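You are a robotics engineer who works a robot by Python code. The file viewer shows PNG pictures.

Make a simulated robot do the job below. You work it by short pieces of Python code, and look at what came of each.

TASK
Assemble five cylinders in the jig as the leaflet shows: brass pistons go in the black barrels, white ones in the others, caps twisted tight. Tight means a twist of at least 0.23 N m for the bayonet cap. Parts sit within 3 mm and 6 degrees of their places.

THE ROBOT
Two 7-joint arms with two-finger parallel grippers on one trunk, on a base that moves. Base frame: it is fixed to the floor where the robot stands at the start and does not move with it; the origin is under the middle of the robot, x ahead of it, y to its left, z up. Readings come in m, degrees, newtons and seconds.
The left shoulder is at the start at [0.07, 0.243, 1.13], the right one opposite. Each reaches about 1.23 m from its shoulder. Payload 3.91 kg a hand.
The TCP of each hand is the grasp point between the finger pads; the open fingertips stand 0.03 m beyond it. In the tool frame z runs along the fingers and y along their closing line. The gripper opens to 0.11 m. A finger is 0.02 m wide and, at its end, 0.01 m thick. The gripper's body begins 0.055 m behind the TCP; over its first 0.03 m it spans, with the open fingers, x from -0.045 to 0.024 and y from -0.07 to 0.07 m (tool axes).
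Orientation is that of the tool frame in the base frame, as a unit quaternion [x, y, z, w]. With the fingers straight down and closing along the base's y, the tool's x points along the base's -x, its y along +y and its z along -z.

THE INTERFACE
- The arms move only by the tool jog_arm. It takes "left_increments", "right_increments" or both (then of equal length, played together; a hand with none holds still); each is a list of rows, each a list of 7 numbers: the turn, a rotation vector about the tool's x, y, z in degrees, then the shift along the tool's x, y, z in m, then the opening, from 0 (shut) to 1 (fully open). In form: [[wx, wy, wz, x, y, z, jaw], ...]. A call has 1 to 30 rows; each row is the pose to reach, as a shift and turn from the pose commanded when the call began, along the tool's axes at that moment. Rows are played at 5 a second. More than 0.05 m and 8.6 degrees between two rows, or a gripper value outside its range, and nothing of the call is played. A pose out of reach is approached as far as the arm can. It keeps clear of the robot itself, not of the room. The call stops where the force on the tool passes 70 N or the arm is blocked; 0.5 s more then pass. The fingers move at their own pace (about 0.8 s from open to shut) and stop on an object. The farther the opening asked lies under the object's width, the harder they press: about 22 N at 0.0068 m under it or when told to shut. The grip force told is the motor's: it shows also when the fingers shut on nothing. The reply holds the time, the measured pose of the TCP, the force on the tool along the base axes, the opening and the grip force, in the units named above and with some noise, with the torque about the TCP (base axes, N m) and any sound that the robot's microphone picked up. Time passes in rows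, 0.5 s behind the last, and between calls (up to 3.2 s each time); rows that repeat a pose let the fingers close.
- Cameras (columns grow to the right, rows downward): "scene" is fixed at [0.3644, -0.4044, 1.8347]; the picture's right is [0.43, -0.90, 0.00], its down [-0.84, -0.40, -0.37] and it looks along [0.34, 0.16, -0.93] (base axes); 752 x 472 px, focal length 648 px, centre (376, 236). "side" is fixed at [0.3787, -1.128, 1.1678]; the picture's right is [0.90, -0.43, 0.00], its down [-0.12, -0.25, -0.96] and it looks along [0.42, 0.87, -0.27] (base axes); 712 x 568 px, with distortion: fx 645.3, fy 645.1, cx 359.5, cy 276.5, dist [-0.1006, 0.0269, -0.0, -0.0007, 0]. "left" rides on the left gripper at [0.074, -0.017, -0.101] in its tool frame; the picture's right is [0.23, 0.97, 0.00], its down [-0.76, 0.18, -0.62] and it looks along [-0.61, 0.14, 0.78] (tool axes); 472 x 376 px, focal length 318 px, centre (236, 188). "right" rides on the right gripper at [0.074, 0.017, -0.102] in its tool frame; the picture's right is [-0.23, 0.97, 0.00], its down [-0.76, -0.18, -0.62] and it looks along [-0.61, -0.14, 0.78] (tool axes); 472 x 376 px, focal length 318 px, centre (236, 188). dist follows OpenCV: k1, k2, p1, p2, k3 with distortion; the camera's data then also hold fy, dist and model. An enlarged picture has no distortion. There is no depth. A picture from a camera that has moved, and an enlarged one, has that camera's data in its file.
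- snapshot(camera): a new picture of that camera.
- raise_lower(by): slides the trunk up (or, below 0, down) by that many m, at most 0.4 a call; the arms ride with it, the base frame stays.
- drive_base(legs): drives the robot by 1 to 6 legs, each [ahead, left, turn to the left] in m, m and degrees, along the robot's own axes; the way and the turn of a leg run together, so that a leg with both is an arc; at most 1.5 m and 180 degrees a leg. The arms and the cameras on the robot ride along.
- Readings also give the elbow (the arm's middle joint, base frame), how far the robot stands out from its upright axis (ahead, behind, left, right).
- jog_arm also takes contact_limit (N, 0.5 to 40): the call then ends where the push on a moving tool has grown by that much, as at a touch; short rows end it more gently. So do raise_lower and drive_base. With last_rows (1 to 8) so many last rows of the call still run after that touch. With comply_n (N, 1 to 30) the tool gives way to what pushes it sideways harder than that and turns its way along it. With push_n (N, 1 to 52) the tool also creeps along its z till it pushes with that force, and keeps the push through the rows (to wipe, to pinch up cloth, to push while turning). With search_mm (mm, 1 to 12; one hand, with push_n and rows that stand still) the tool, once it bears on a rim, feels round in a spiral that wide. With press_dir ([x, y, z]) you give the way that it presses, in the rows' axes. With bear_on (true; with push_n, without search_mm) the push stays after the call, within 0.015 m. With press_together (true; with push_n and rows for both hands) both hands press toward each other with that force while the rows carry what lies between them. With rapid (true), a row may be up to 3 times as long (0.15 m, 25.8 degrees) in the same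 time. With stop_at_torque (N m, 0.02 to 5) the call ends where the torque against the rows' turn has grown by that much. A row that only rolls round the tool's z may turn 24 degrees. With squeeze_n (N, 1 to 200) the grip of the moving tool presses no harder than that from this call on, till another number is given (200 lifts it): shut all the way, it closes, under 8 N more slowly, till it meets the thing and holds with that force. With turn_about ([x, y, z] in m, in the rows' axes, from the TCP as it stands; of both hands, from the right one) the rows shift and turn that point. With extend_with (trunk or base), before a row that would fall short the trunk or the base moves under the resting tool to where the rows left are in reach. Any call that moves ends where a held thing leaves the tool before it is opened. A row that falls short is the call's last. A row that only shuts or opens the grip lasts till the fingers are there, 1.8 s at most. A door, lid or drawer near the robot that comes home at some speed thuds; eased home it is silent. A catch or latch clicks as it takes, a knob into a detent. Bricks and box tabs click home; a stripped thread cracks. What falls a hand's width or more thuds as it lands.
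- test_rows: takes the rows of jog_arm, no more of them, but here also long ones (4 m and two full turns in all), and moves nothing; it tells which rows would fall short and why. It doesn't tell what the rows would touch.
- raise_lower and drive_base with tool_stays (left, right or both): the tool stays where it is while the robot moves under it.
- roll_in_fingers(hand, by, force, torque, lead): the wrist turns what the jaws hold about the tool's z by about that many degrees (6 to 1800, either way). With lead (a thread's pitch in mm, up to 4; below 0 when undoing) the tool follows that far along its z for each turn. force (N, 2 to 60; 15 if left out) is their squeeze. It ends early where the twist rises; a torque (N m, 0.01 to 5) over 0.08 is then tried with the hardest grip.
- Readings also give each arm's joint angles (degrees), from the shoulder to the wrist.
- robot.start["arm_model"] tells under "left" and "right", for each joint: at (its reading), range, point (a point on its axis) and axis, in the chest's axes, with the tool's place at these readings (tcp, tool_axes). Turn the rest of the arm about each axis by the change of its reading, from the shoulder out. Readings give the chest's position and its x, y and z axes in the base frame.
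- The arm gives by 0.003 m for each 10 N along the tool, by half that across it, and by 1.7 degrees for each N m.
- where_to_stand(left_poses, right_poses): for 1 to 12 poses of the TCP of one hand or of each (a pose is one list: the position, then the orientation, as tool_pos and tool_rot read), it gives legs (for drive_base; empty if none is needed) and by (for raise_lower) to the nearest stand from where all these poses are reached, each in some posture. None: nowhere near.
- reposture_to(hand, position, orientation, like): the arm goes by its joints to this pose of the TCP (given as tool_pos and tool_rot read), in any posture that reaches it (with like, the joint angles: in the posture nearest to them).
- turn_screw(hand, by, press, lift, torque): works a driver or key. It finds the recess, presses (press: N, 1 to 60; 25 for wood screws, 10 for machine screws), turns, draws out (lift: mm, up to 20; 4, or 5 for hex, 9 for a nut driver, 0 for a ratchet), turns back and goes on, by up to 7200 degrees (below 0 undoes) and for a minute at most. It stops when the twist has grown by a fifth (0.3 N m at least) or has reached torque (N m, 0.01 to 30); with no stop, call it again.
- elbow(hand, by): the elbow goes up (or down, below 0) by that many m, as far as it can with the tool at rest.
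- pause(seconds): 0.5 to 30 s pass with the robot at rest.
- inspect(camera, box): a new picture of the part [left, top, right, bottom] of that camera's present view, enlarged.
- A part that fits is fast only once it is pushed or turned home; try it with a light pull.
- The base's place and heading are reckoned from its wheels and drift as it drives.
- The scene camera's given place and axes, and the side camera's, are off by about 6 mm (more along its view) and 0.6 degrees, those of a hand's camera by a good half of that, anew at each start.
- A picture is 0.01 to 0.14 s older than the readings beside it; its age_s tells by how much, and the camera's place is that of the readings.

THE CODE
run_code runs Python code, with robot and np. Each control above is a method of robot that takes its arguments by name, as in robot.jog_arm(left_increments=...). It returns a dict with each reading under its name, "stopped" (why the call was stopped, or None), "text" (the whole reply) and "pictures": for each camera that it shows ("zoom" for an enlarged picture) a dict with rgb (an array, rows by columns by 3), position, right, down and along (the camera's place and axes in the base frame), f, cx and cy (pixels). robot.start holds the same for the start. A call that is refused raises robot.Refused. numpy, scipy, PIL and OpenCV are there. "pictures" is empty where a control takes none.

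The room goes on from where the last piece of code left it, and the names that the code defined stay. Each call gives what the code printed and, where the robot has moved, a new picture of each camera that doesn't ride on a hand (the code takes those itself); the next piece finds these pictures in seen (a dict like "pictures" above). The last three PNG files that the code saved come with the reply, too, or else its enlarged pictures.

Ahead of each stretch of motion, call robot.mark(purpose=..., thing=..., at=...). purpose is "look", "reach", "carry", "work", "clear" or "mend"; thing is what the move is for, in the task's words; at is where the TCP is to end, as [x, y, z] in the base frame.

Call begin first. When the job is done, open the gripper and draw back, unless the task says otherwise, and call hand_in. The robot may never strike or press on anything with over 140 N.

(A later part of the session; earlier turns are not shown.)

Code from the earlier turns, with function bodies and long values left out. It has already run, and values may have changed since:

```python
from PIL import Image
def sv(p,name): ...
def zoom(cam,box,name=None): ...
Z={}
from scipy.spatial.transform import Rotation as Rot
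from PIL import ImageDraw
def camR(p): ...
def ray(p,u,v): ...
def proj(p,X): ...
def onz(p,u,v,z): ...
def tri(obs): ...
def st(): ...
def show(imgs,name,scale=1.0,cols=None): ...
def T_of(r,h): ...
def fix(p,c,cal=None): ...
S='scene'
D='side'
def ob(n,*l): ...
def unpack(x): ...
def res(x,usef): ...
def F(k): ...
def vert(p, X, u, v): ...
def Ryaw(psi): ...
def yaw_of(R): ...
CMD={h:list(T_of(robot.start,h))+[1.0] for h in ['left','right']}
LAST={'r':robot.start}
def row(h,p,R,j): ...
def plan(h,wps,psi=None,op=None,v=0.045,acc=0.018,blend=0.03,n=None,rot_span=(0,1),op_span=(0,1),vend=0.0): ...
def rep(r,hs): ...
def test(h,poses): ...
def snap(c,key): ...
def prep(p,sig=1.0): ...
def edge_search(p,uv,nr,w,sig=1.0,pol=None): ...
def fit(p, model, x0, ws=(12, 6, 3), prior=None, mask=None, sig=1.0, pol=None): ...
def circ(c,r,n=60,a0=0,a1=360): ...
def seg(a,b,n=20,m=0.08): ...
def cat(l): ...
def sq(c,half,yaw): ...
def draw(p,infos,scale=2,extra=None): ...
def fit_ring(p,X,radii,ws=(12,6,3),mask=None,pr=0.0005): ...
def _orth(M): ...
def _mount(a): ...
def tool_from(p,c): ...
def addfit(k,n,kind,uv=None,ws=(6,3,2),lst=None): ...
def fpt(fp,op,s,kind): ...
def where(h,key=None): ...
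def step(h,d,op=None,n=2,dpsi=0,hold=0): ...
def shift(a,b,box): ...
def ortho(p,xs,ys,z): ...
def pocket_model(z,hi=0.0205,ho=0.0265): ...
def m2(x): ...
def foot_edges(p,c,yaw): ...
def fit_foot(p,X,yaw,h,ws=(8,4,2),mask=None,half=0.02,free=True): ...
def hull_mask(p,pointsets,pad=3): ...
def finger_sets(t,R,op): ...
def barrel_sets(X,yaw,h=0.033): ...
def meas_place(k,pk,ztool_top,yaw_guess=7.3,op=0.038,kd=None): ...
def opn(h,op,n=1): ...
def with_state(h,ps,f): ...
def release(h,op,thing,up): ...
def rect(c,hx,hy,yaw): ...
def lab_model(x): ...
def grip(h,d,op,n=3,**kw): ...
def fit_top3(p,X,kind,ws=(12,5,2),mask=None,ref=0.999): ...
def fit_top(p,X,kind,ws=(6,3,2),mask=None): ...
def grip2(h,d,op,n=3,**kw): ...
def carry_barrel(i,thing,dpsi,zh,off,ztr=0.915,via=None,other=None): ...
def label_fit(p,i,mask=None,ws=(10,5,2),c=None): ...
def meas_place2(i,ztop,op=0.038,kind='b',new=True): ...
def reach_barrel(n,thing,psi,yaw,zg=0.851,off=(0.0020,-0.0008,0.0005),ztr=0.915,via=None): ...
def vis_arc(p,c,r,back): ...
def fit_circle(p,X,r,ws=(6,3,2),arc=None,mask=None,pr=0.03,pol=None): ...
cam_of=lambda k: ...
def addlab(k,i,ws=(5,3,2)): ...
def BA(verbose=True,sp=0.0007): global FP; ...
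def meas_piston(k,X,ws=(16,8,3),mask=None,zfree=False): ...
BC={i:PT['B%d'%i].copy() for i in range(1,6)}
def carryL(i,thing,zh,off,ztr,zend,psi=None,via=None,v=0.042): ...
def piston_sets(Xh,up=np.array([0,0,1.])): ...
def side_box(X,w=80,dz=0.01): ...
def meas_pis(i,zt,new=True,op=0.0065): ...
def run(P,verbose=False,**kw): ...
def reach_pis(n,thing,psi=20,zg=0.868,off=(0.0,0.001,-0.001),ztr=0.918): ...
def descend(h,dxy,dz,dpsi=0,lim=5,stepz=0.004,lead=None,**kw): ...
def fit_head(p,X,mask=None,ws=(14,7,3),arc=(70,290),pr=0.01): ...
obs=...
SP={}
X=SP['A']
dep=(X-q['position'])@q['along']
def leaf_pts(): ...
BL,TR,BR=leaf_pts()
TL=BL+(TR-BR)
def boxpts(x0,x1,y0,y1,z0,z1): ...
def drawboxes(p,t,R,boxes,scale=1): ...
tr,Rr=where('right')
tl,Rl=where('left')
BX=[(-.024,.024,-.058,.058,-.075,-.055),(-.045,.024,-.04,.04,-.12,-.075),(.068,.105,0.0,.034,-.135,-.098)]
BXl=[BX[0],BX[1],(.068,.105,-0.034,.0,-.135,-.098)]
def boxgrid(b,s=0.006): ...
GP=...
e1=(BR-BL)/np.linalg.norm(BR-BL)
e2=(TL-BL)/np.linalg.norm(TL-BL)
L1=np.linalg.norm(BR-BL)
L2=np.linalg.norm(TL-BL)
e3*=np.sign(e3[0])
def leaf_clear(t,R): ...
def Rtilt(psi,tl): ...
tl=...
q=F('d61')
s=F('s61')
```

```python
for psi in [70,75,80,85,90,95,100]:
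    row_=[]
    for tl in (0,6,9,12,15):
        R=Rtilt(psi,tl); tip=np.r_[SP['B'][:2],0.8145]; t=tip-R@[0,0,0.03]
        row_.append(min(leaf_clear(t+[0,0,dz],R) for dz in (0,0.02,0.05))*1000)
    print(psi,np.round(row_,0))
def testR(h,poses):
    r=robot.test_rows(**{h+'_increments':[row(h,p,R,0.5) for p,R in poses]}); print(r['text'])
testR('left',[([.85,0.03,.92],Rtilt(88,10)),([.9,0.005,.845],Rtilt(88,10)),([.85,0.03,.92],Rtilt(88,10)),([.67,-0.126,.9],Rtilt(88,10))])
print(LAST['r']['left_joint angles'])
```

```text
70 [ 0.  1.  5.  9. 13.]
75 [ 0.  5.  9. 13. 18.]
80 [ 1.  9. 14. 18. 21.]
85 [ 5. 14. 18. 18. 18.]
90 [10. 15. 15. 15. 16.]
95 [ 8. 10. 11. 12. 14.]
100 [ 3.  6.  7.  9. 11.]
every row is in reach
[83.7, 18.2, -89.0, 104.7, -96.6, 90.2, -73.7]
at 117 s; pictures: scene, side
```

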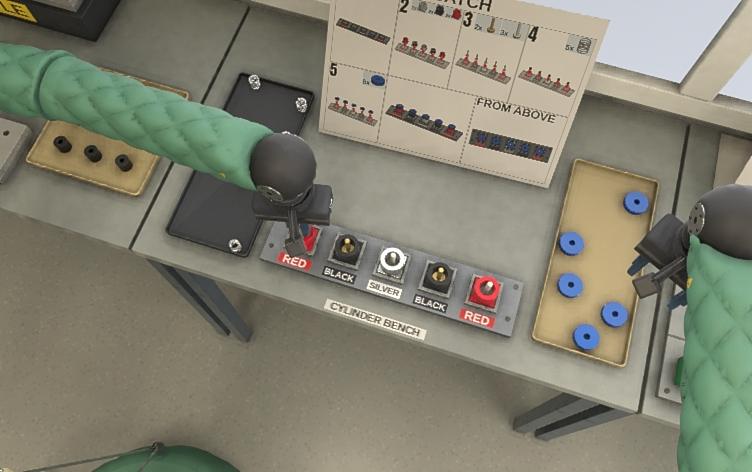

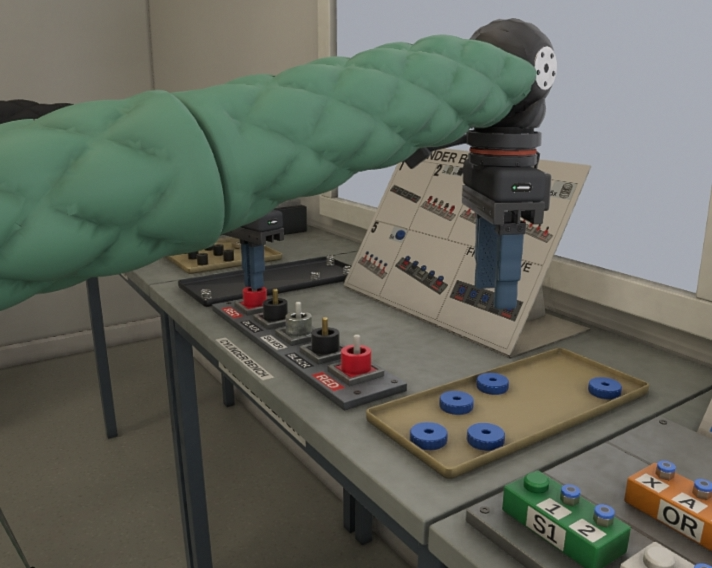

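```python
ZS=0.8213
def fit_spring(p,X,mask=None,ws=(14,7,3),arc=(-85,85)):
    P,T=circ(X,0.0087,4); uv=proj(p,P); tg=proj(p,P+T*1e-4)-uv; nr=np.c_[tg[:,1],-tg[:,0]]; out=np.sign(((uv-proj(p,X))*nr).sum(1)[0])
    a=vis_arc(p,X,0,0); z=X[2]
    x,I=fit(p,lambda x: circ([x[0],x[1],z],0.0087,72,a+arc[0],a+arc[1]),[X[0],X[1]],ws,prior=[.05,.05],mask=mask,pol=np.full(72,-out))
    return np.array([x[0],x[1],z]),I
def reach_spr(n,psi=20,zg=0.847,off=(0.0003,0.0008,-0.003),ztr=0.915,via=None):
    X=SP[n]; robot.mark(purpose='reach',thing='spring',at=[float(X[0]),float(X[1]),zg])
    c=CMD['left'][0]; tg=np.r_[X[:2],zg]+np.array(off)
    r=run({'left':plan('left',[[c[0],c[1],ztr]]+([[*via,ztr]] if via is not None else [])+[[tg[0],tg[1],ztr-0.015],tg],psi=psi,op=0.032,v=0.042,acc=0.011,blend=0.022,rot_span=(0.15,0.8))})
    return look_spr(n)
def look_spr(n):
    X=SP[n]; t,R=where('left','lA'); Z['lB']=zoom('left',[175,85,305,189]); p=F('lB')
    Xs,I=fit_spring(p,np.r_[X[:2],ZS],mask=hull_mask(p,finger_sets(t,R,0.032)),ws=(20,8,3)); print(Xs,I['frac'],'in tool',R.T@(Xs-t)*1000,'world',(Xs-t)*1000)
    Z['dA']=zoom('side',side_box(X,70,0.005))
    show([draw(p,[I],1.5,extra=proj(p,np.array([Xs,Xs-[0,0,0.019]]))),Z['dA']],'a.png'); return Xs-t
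release('left',0.032,'white piston',0.0)
dv=reach_spr('E')
```

```text
left t 117.6 pos [ 0.6712 -0.1228  0.8781] err mm [-0.2  2.6  3.1] yaw 19.92 rerr [-0.11 -0.02 -0.08] F [0.5, 0.6, 1.1] T [0.0, -0.03, -0.04] open 0.0314 grip 0.1 stop None
left t 119.7 pos [ 0.6089 -0.0269  0.8458] err mm [-0.8  0.9  1.8] yaw 19.92 rerr [-0.13  0.09 -0.08] F [1.1, 0.1, 0.4] T [0.02, 0.0, -0.02] open 0.0314 grip 0.0 stop None
left cam-tool [ 0.6079 -0.0286  0.8438] cmd-t mm [1.79 0.73 0.21] read-t [0.96 1.65 2.01] yaw 19.86 rerr [-0.04  0.16 -0.14]
[ 0.6086 -0.0298  0.8213] 0.875 in tool [-0.3267 -1.3745 22.4855] world [  0.71    -1.1992 -22.4867]
at 120 s; pictures: scene, side, a.png
```

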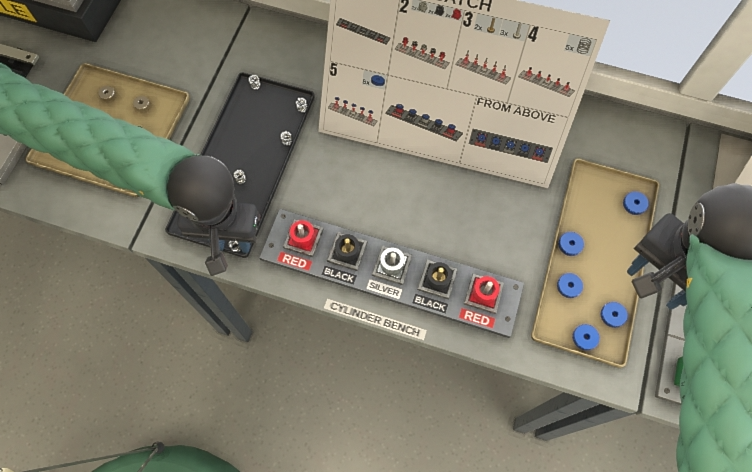

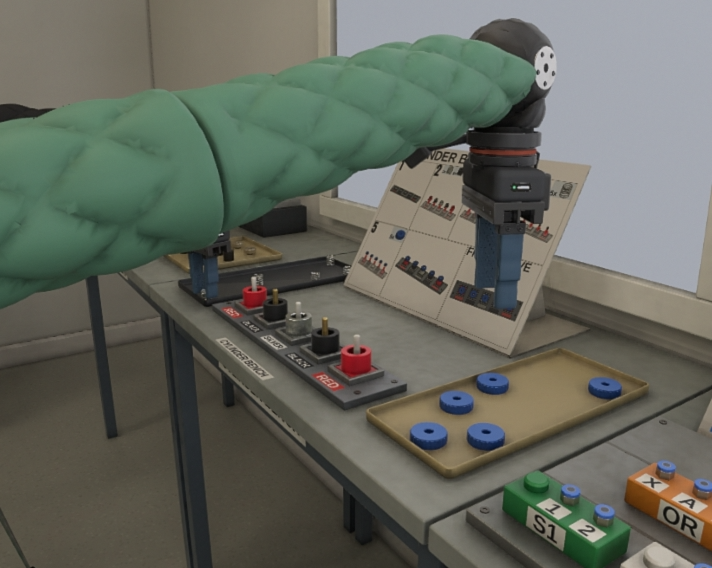

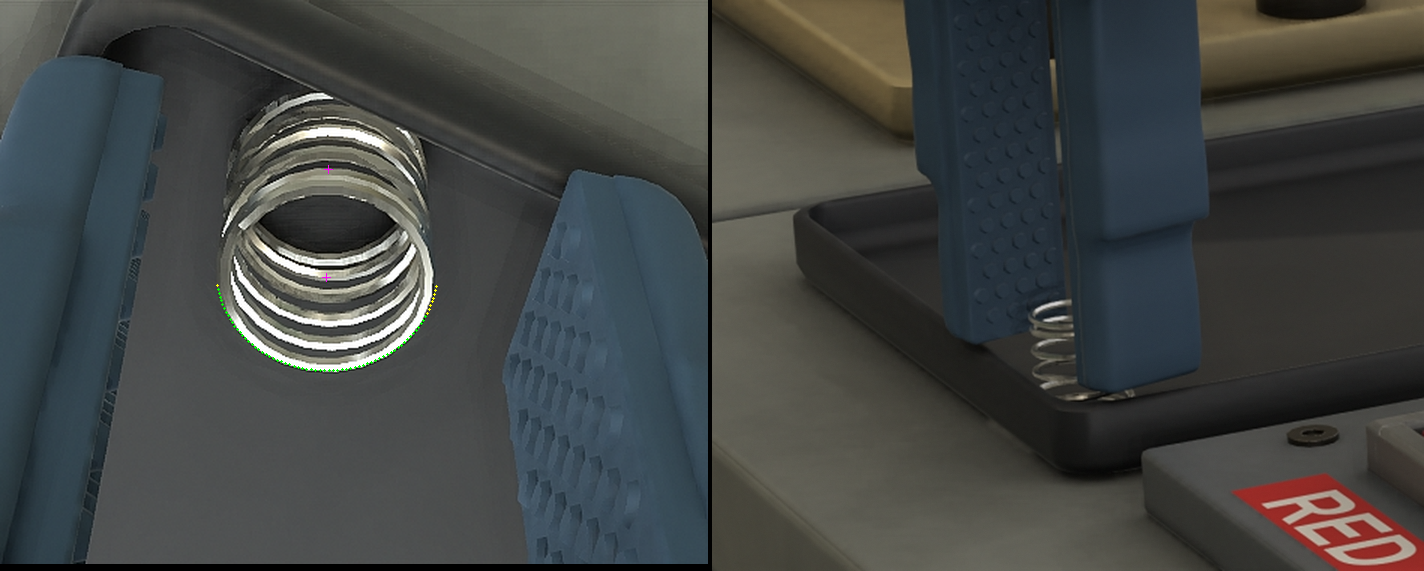

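```python
r=grip2('left',[0.0005,-0.0011,0.0003],0.0,n=5,squeeze_n=8)
t,R=where('left','lA'); Z['lB']=zoom('left',[175,85,305,189]); sv(Z['lB'],'b.png')
if 0.013<r['left_opening']<0.020:
    r=carryL(5,'spring',0.909,[0.0018,0.0,0.0],0.93,0.875)
    t,R=where('left','lA'); Z['lB']=zoom('left',[170,50,310,190]); Z['dA']=zoom('side',side_box(BC[5],80,0.02)); show([Z['lB'],Z['dA']],'a.png',1.4)
```

```text
left t 122.2 pos [ 0.609  -0.0275  0.8457] err mm [-1.2  1.4  1.4] yaw 19.92 rerr [-0.47  0.03 -0.08] F [0.4, 0.4, -0.2] T [0.01, 0.01, -0.04] open 0.017 grip 6.8 stop None
left cam-tool [ 0.6093 -0.0303  0.847 ] cmd-t mm [ 0.93  1.34 -2.66] read-t [-0.3   2.76 -1.26] yaw 19.99 rerr [-0.3   0.02 -0.01]
left t 125.9 pos [ 0.7111 -0.4332  0.915 ] err mm [-1.1  2.2  6. ] yaw 19.92 rerr [-0.47  0.03 -0.08] F [-0.5, 0.6, 0.4] T [0.0, -0.03, -0.01] open 0.017 grip 6.0 stop None
left cam-tool [ 0.7103 -0.4354  0.9132] cmd-t mm [ 1.92  0.01 -4.22] read-t [0.81 2.21 1.78] yaw 19.85 rerr [-0.47  0.14 -0.15]
at 126 s; pictures: scene, side, b.png, a.png
```

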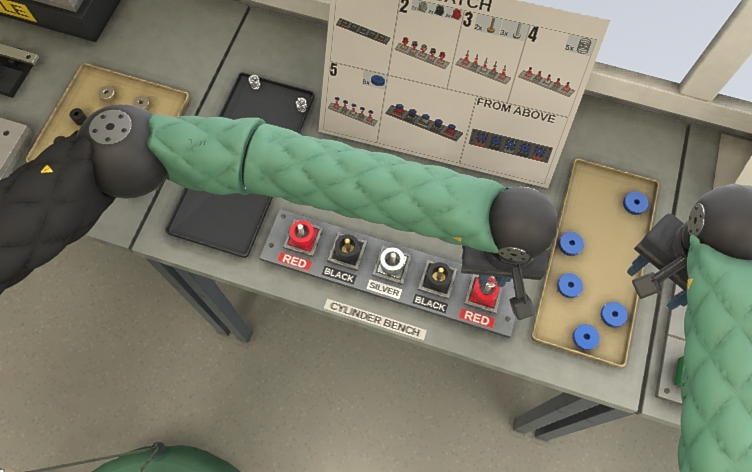

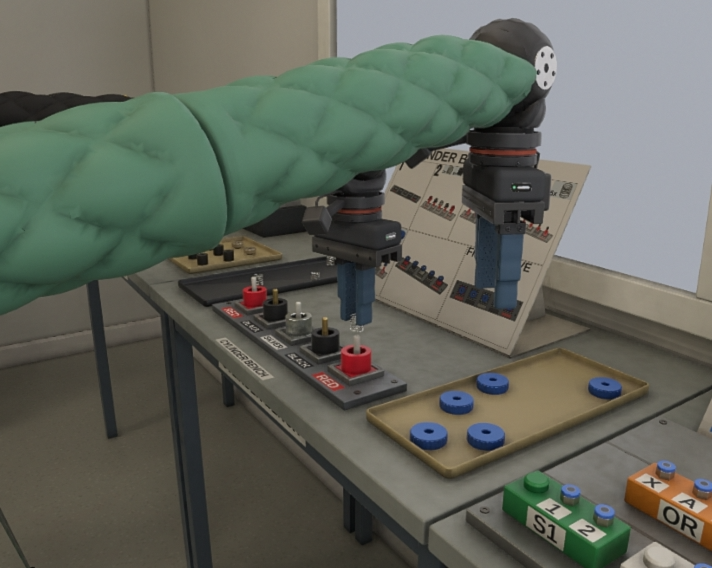

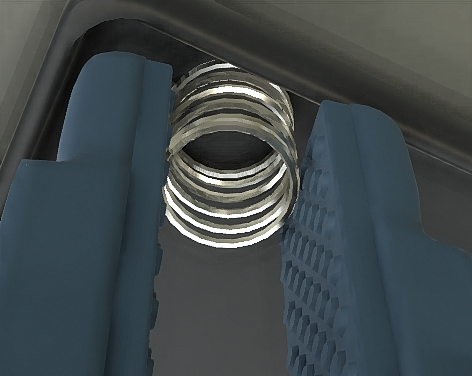

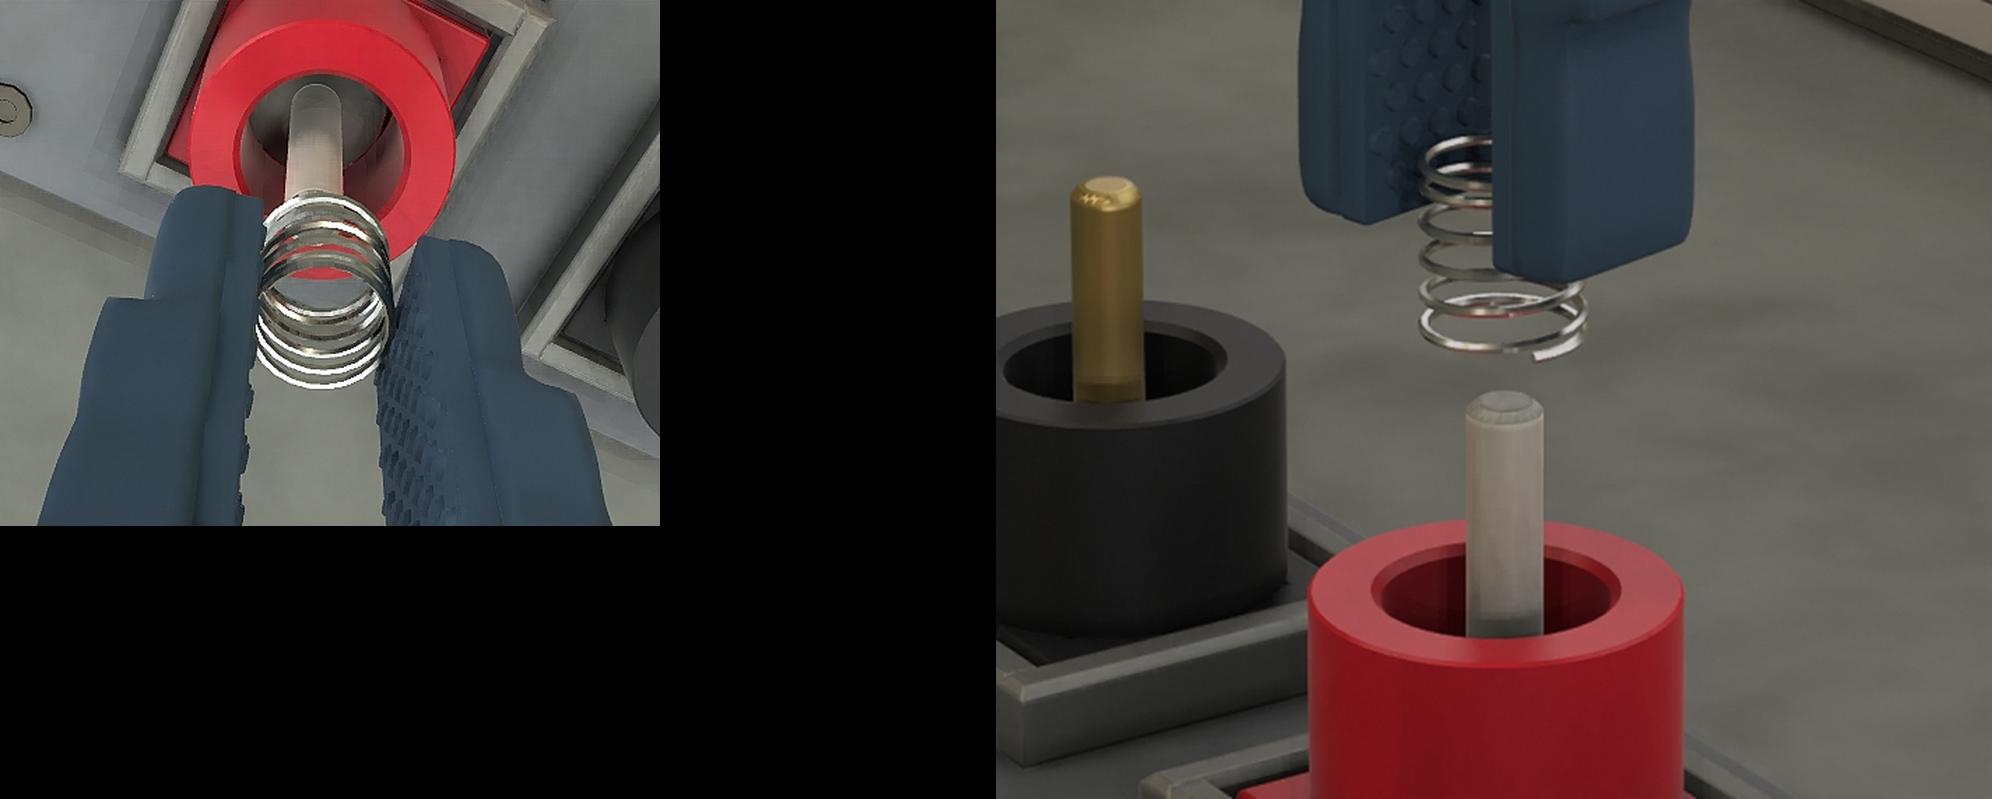

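```python
def meas_spr(i,zt=0.0228,new=True,Xs_tool=None):
    if new: where('left','lA'); Z['lB']=zoom('left',[170,35,310,185]); Z['dA']=zoom('side',side_box(BC[i],80,0.02))
    t,R=tool_from(Z['lB'],'left'); p=F('lB'); fs=finger_sets(t,R,0.017); kind='s' if i==3 else 'b'
    X0=t+R@(np.array([0,0,zt]) if Xs_tool is None else Xs_tool)
    Xs,I1=fit_spring(p,X0,mask=hull_mask(p,fs),ws=(14,7,3),arc=(-60,60)); print('spring in tool',R.T@(Xs-t)*1000,I1['frac'])
    mk=hull_mask(p,fs+[np.vstack([circ(Xs,.009,24)[0],circ(Xs-[0,0,.02],.009,24)[0]]),np.vstack([circ(BC[i]+[0,0,.022],.005,12)[0],circ(BC[i]-[0,0,.02],.005,12)[0]])],5)
    Xb,sc,I2=fit_top(p,BC[i],kind,ws=(14,7,3,2),mask=mk); o=p['position']; Xb3=o+(Xb-o)*(0.999 if kind=='b' else 1.002)/sc
    tipz=min((t+R@np.array([x,0,0.03]))[2] for x in (-.01,.01))
    print('barrel',Xb,Xb3,I2['frac'],I2['ok'].sum()); print('bore-spring',(Xb3-Xs)[:2]*1000,'tips above barrel %.1f (by scale) %.1f (by camera z)'%((tipz-Xb3[2])*1000,(tipz-Xb[2])*1000))
    show([draw(p,[I1,I2],1.6),Z['dA']],'a.png'); return (Xb3-Xs)[:2],tipz-Xb3[2]
d,hgt=meas_spr(5)
```

```text
left cam-tool [ 0.7103 -0.4354  0.9132] cmd-t mm [ 1.92  0.01 -4.22] read-t [0.81 2.21 1.78] yaw 19.85 rerr [-0.47  0.14 -0.15]
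spring in tool [-0.2962 -0.1452 22.7995] 1.0
barrel [ 0.7102 -0.4362  0.8431] [ 0.7102 -0.4362  0.8431] 0.9882352941176471 85
bore-spring [-0.3876 -0.5368] tips above barrel 40.0 (by scale) 40.1 (by camera z)
at 126 s; pictures: a.png
```

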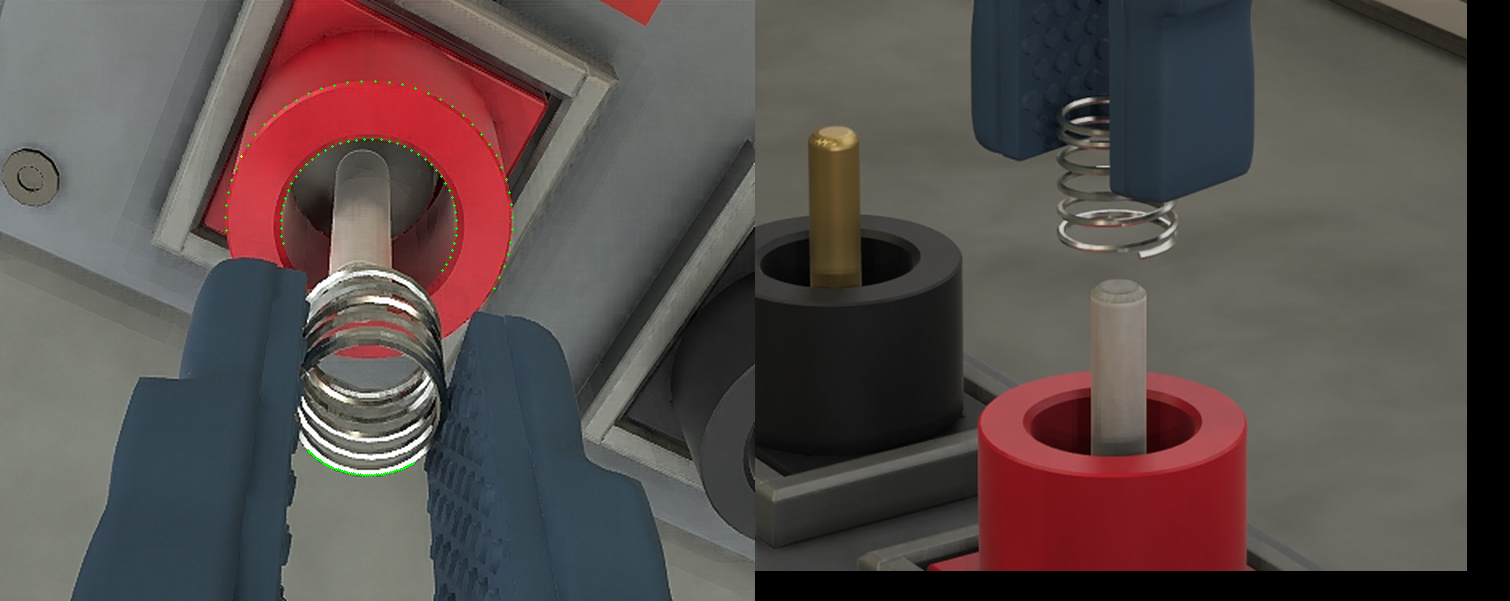

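```python
r=descend('left',[-0.0008,0.0003],-0.0375,lim=4,stepz=0.0047)
def check_low(i):
    t,R=where('left','lA'); Z['lB']=zoom('left',[160,70,320,210]); Z['dA']=zoom('side',side_box(BC[i],70,0.005)); p=F('lB'); kind='s' if i==3 else 'b'
    mk=hull_mask(p,finger_sets(t,R,0.017)+[t+np.vstack([circ([0,0,.01],.009,24)[0],circ([0,0,.043],.009,24)[0]])@R.T],4)
    Xb,sc,I2=fit_top(p,BC[i],kind,ws=(14,7,3,2),mask=mk); o=p['position']; Xb3=o+(Xb-o)*(0.999 if kind=='b' else 1.002)/sc
    print('barrel in tool',R.T@(Xb3-t)*1000,'(camera z:',R.T@(Xb-t)*1000,')',I2['frac'],I2['ok'].sum())
    show([draw(p,[I2],1.5),Z['dA']],'a.png')
check_low(5)
```

```text
left t 127.9 pos [ 0.7119 -0.4343  0.8752] err mm [0.5 0.8 3.7] yaw 19.92 rerr [-0.47  0.03 -0.08] F [-0.5, -1.3, -0.7] T [0.0, 0.04, -0.01] open 0.017 grip 6.1 stop None
went down mm 39.800000000000054
left cam-tool [ 0.711  -0.4358  0.8752] cmd-t mm [ 0.38  0.67 -3.68] read-t [0.87 1.46 0.02] yaw 20.00 rerr [-0.36  0.05 -0.  ]
barrel in tool [ 0.1744  0.5402 30.1147] (camera z: [-0.8472  0.7982 32.1048] ) 0.9130434782608695 23
at 128 s; pictures: scene, side, a.png
```

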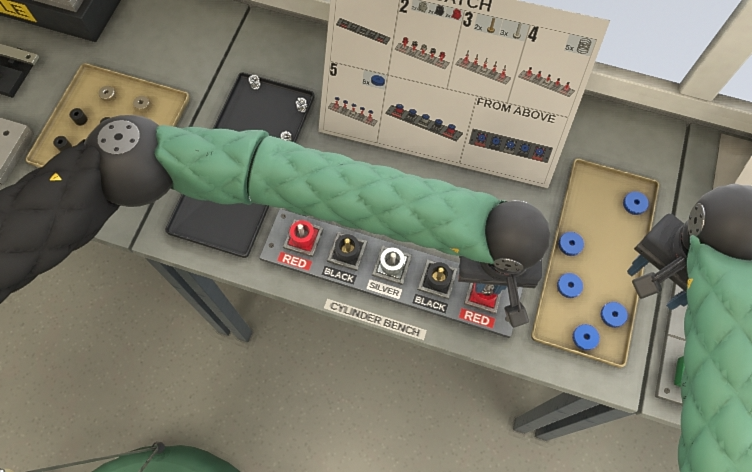

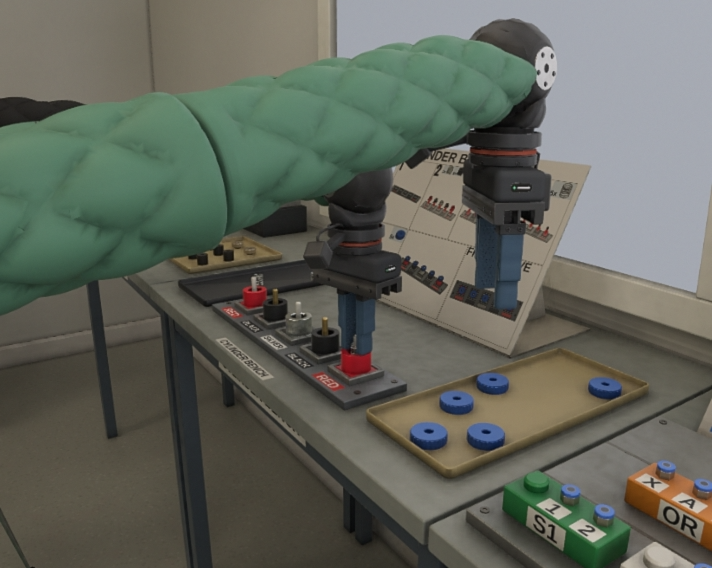

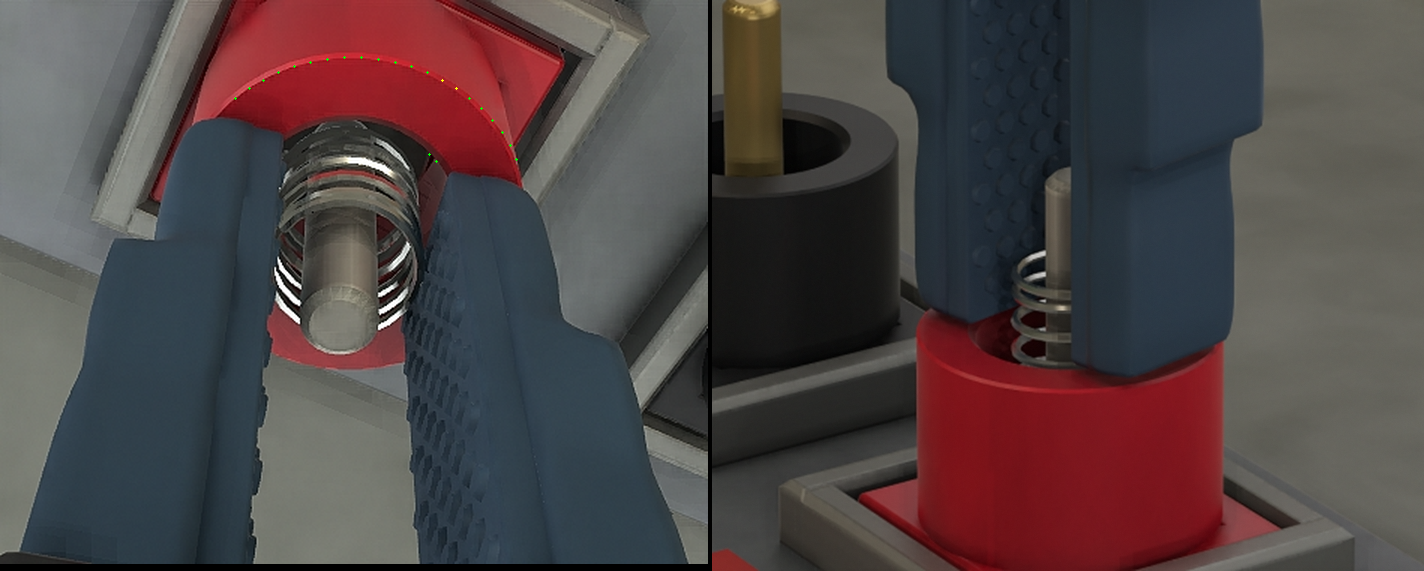

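```python
release('left',0.032,'spring',0.0)
Z['lC']=zoom('left',[175,75,305,195]); sv(Z['lC'],'c.png')
dv=reach_spr('D',ztr=0.918,off=(0.0003,0.0005,-0.004))
Z['sA']=zoom('scene',[455,262,515,322]); Z['dB']=zoom('side',side_box(BC[5],70,0.005)); show([Z['sA'],Z['dB']],'b.png')
```

```text
left t 128.4 pos [ 0.7108 -0.4349  0.8762] err mm [-0.6  0.2  4.7] yaw 19.92 rerr [-0.38  0.17 -0.08] F [0.0, 0.5, 0.2] T [0.0, 0.03, -0.01] open 0.0321 grip 0.1 stop None
left t 132.2 pos [0.7241 0.0291 0.8462] err mm [-1.5  1.   3.2] yaw 20.04 rerr [-0.02  0.11  0.04] F [0.7, 0.4, -0.3] T [0.03, 0.01, -0.01] open 0.0321 grip 0.0 stop None
left cam-tool [0.7236 0.027  0.8466] cmd-t mm [ 1.97  1.12 -3.56] read-t [ 0.47  2.09 -0.36] yaw 19.84 rerr [-0.11  0.23 -0.16]
[0.7257 0.0278 0.8213] 1.0 in tool [-2.3157  0.0747 25.2521] world [  2.0512   0.8059 -25.2622]
at 132 s; pictures: scene, side, c.png, a.png, b.png
```

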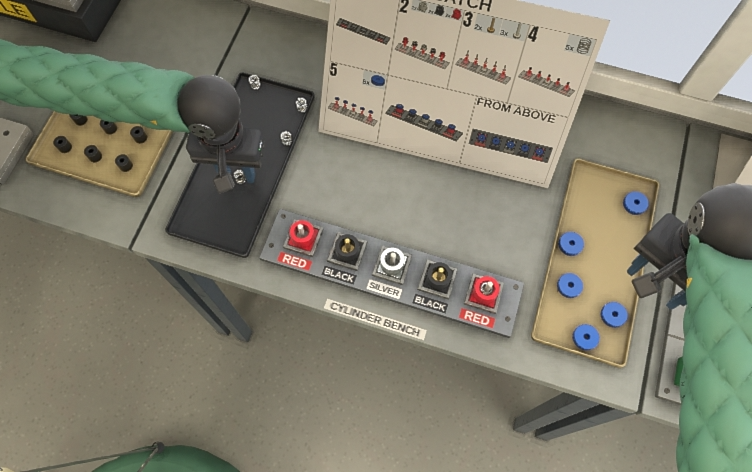

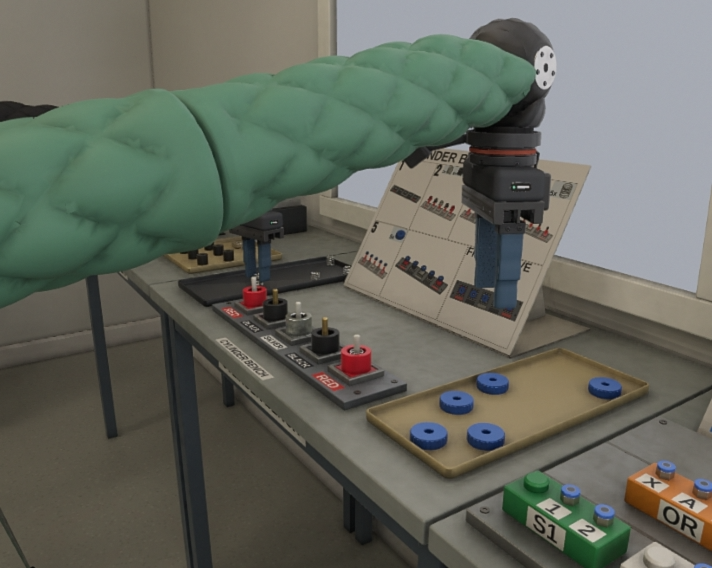

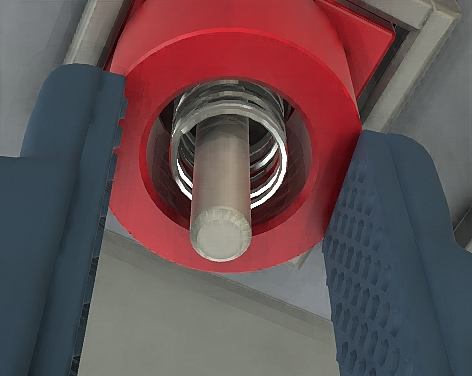

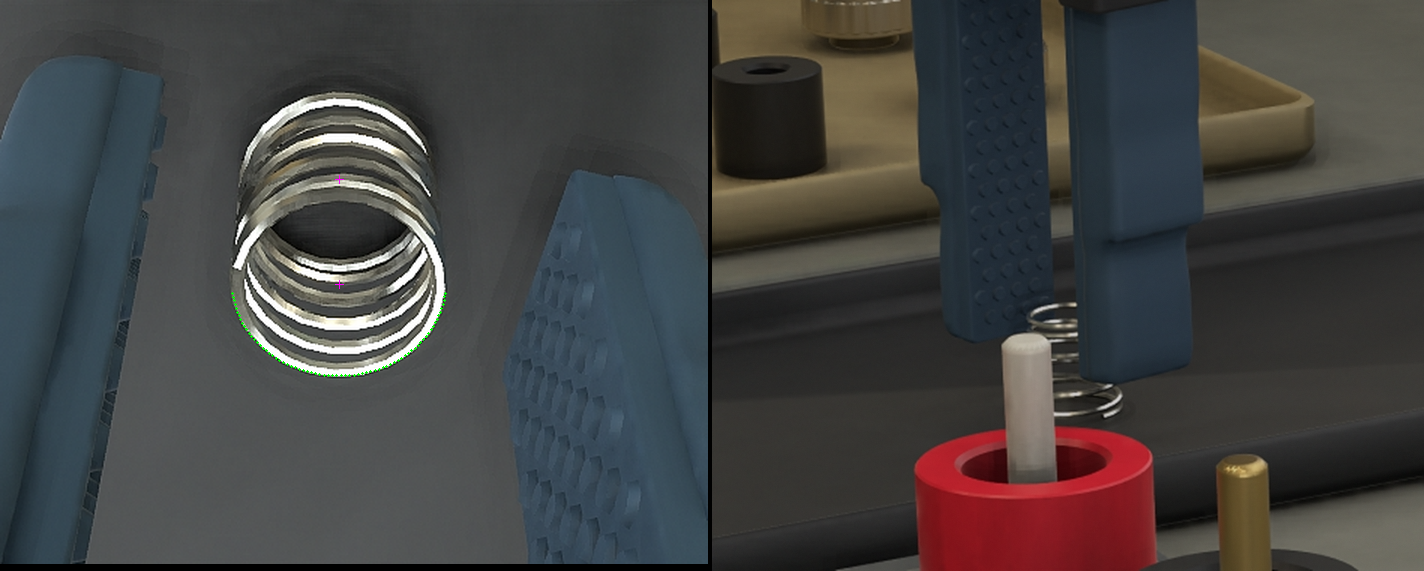

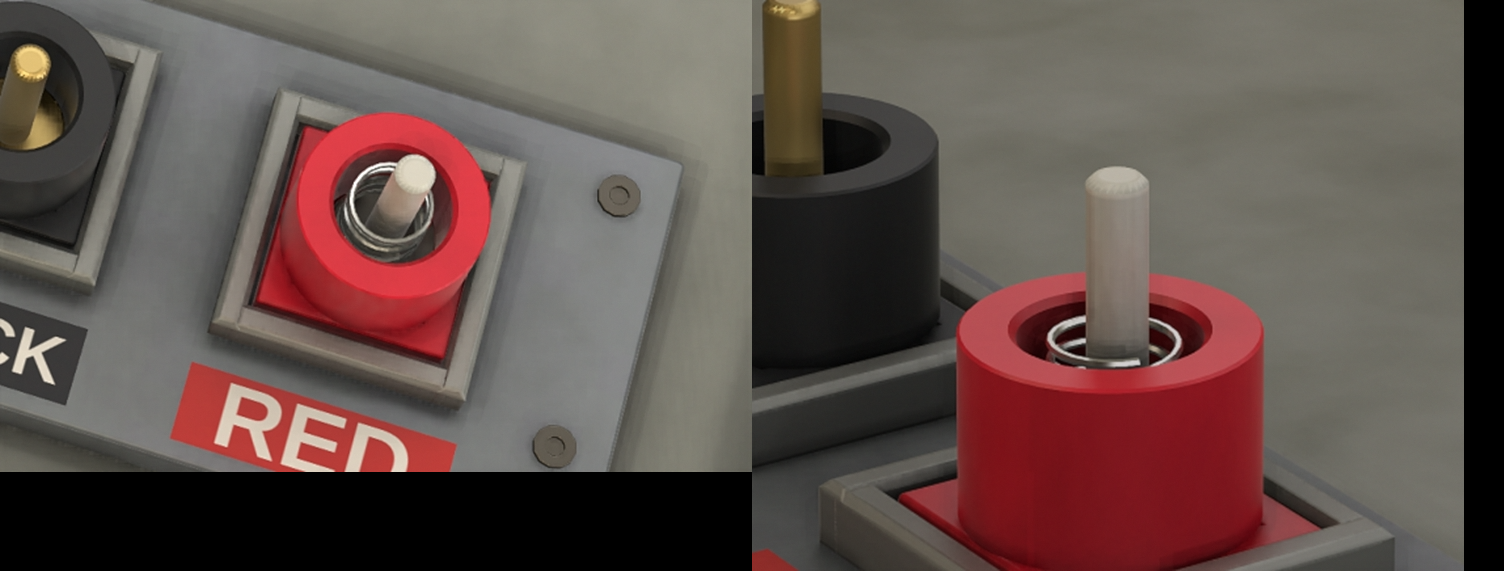

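```python
r=grip2('left',[0.0016,0.0006,-0.0018],0.0,n=4,squeeze_n=8)
if 0.013<r['left_opening']<0.020:
    r=carryL(4,'spring',0.909,[0.0020,0.0005,0.0],0.93,0.875)
    d,hgt=meas_spr(4,zt=0.0235)
```

```text
left t 134.5 pos [0.7264 0.0293 0.8449] err mm [-0.8  0.6  3.7] yaw 19.81 rerr [-0.49  0.15 -0.19] F [0.2, -0.1, 0.2] T [0.05, 0.0, 0.0] open 0.0172 grip 6.9 stop None
left t 138.0 pos [ 0.7019 -0.3547  0.9135] err mm [0.3 3.  4.5] yaw 19.81 rerr [ 0.02 -0.11 -0.19] F [-0.1, -0.7, 0.2] T [-0.02, 0.01, -0.02] open 0.0172 grip 6.3 stop None
left cam-tool [ 0.7019 -0.358   0.9122] cmd-t mm [-0.26  0.3  -3.17] read-t [-0.    3.33  1.33] yaw 19.87 rerr [-0.15 -0.16 -0.13]
spring in tool [-0.8633  0.3354 23.5004] 1.0
barrel [ 0.7011 -0.3592  0.8431] [ 0.6992 -0.3605  0.8487] 0.7083333333333334 72
bore-spring [-3.457  -2.9712] tips above barrel 33.5 (by scale) 39.1 (by camera z)
at 138 s; pictures: scene, side, a.png
```

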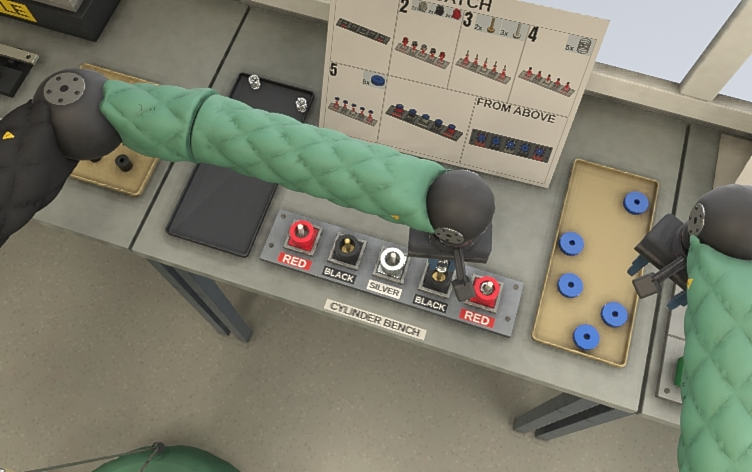

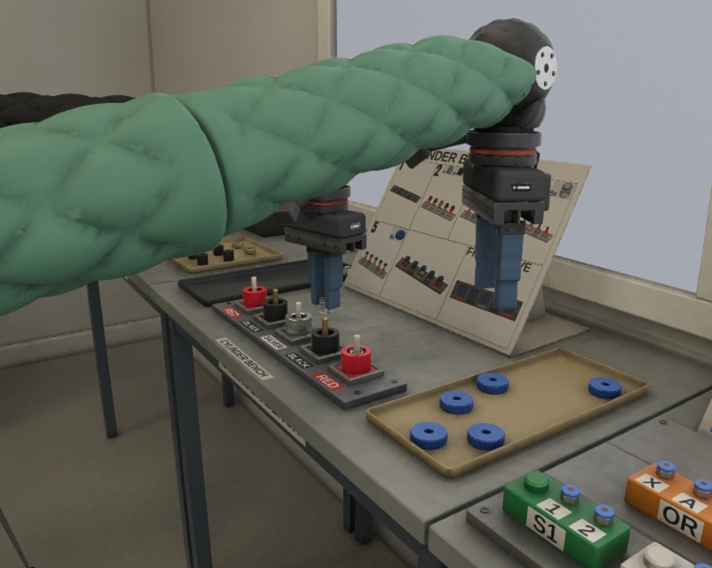

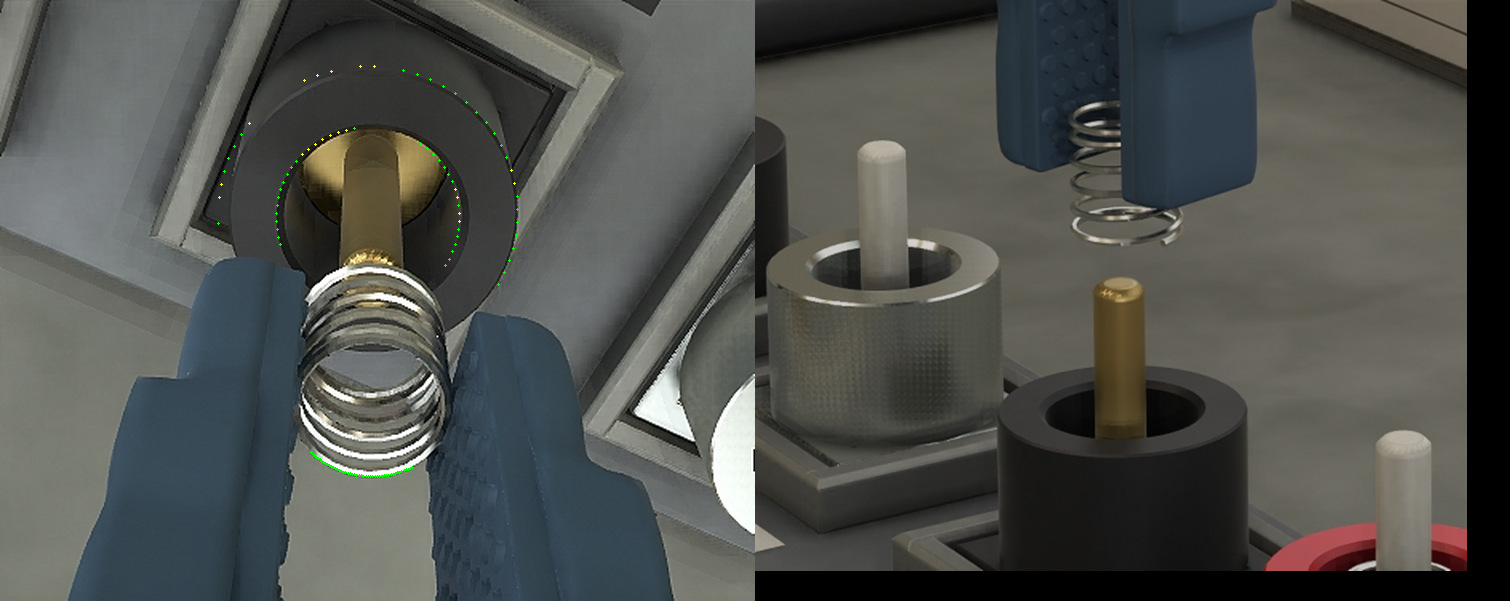

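```python
r=descend('left',[-0.0013,0.0002],-0.0365,lim=4,stepz=0.0047)
check_low(4)
```

```text
left t 140.0 pos [ 0.6994 -0.3568  0.8766] err mm [-0.9  0.7  4.1] yaw 19.81 rerr [ 0.02 -0.11 -0.19] F [-0.7, 0.1, 0.2] T [0.05, -0.01, 0.01] open 0.0172 grip 7.1 stop None
went down mm 36.899999999999935
left cam-tool [ 0.6993 -0.3589  0.8753] cmd-t mm [ 1.08  1.33 -2.84] read-t [0.13 2.06 1.26] yaw 19.82 rerr [-0.08 -0.18 -0.18]
barrel in tool [-1.7229 -0.0911 30.9577] (camera z: [-2.4159  0.0726 32.2785] ) 0.9 20
at 140 s; pictures: scene, side, a.png
```

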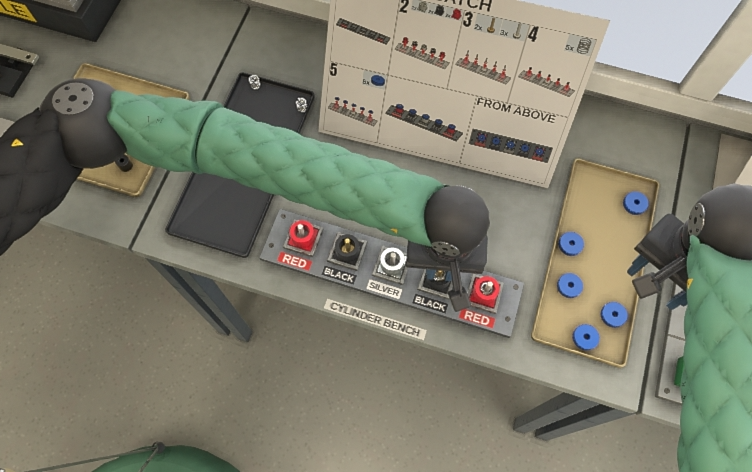

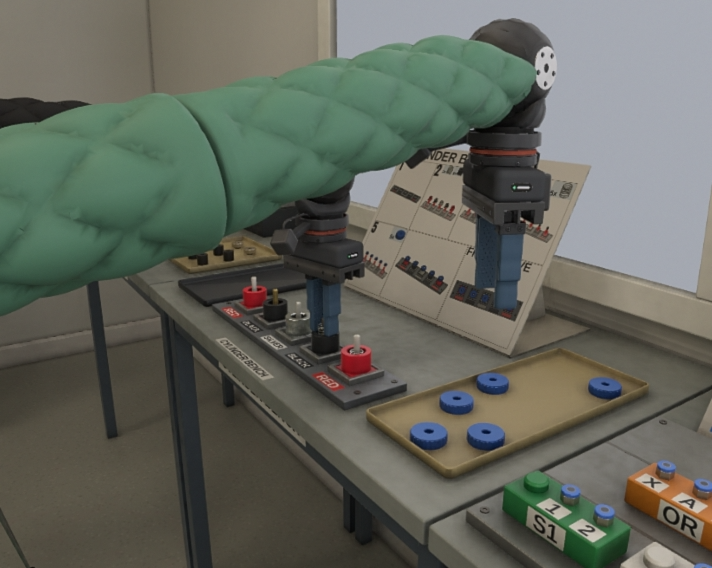

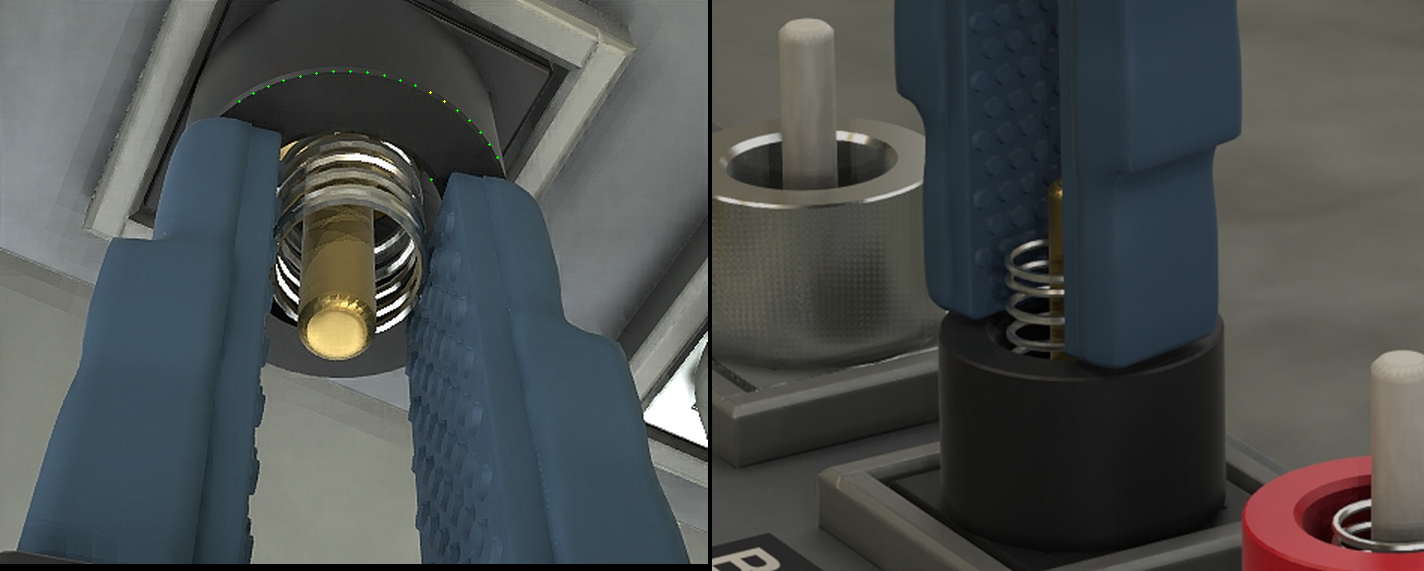

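```python
release('left',0.032,'spring',0.0)
Z['lC']=zoom('left',[175,75,305,195]); sv(Z['lC'],'c.png')
dv=reach_spr('C',ztr=0.918,off=(0.0008,0.0005,-0.0035))
```

```text
left t 140.6 pos [ 0.6998 -0.3567  0.8761] err mm [-0.5  0.8  3.6] yaw 19.81 rerr [ 0.02 -0.11 -0.19] F [0.0, -0.4, 0.0] T [-0.01, -0.01, 0.01] open 0.032 grip 0.1 stop None
left t 143.9 pos [ 0.8262 -0.0089  0.8456] err mm [-1.5 -0.2  2.1] yaw 19.81 rerr [ 0.    0.   -0.19] F [-0.6, 0.3, 0.6] T [0.03, -0.04, -0.01] open 0.032 grip 0.0 stop None
left cam-tool [ 0.8263 -0.0097  0.8458] cmd-t mm [ 1.42  1.   -2.32] read-t [-0.06  0.83 -0.22] yaw 19.77 rerr [-0.09  0.02 -0.23]
[ 0.827  -0.0079  0.8213] 0.9583333333333334 in tool [-1.3451  1.4899 24.5155] world [  0.7545   1.8198 -24.5185]
at 144 s; pictures: scene, side, c.png, a.png
```

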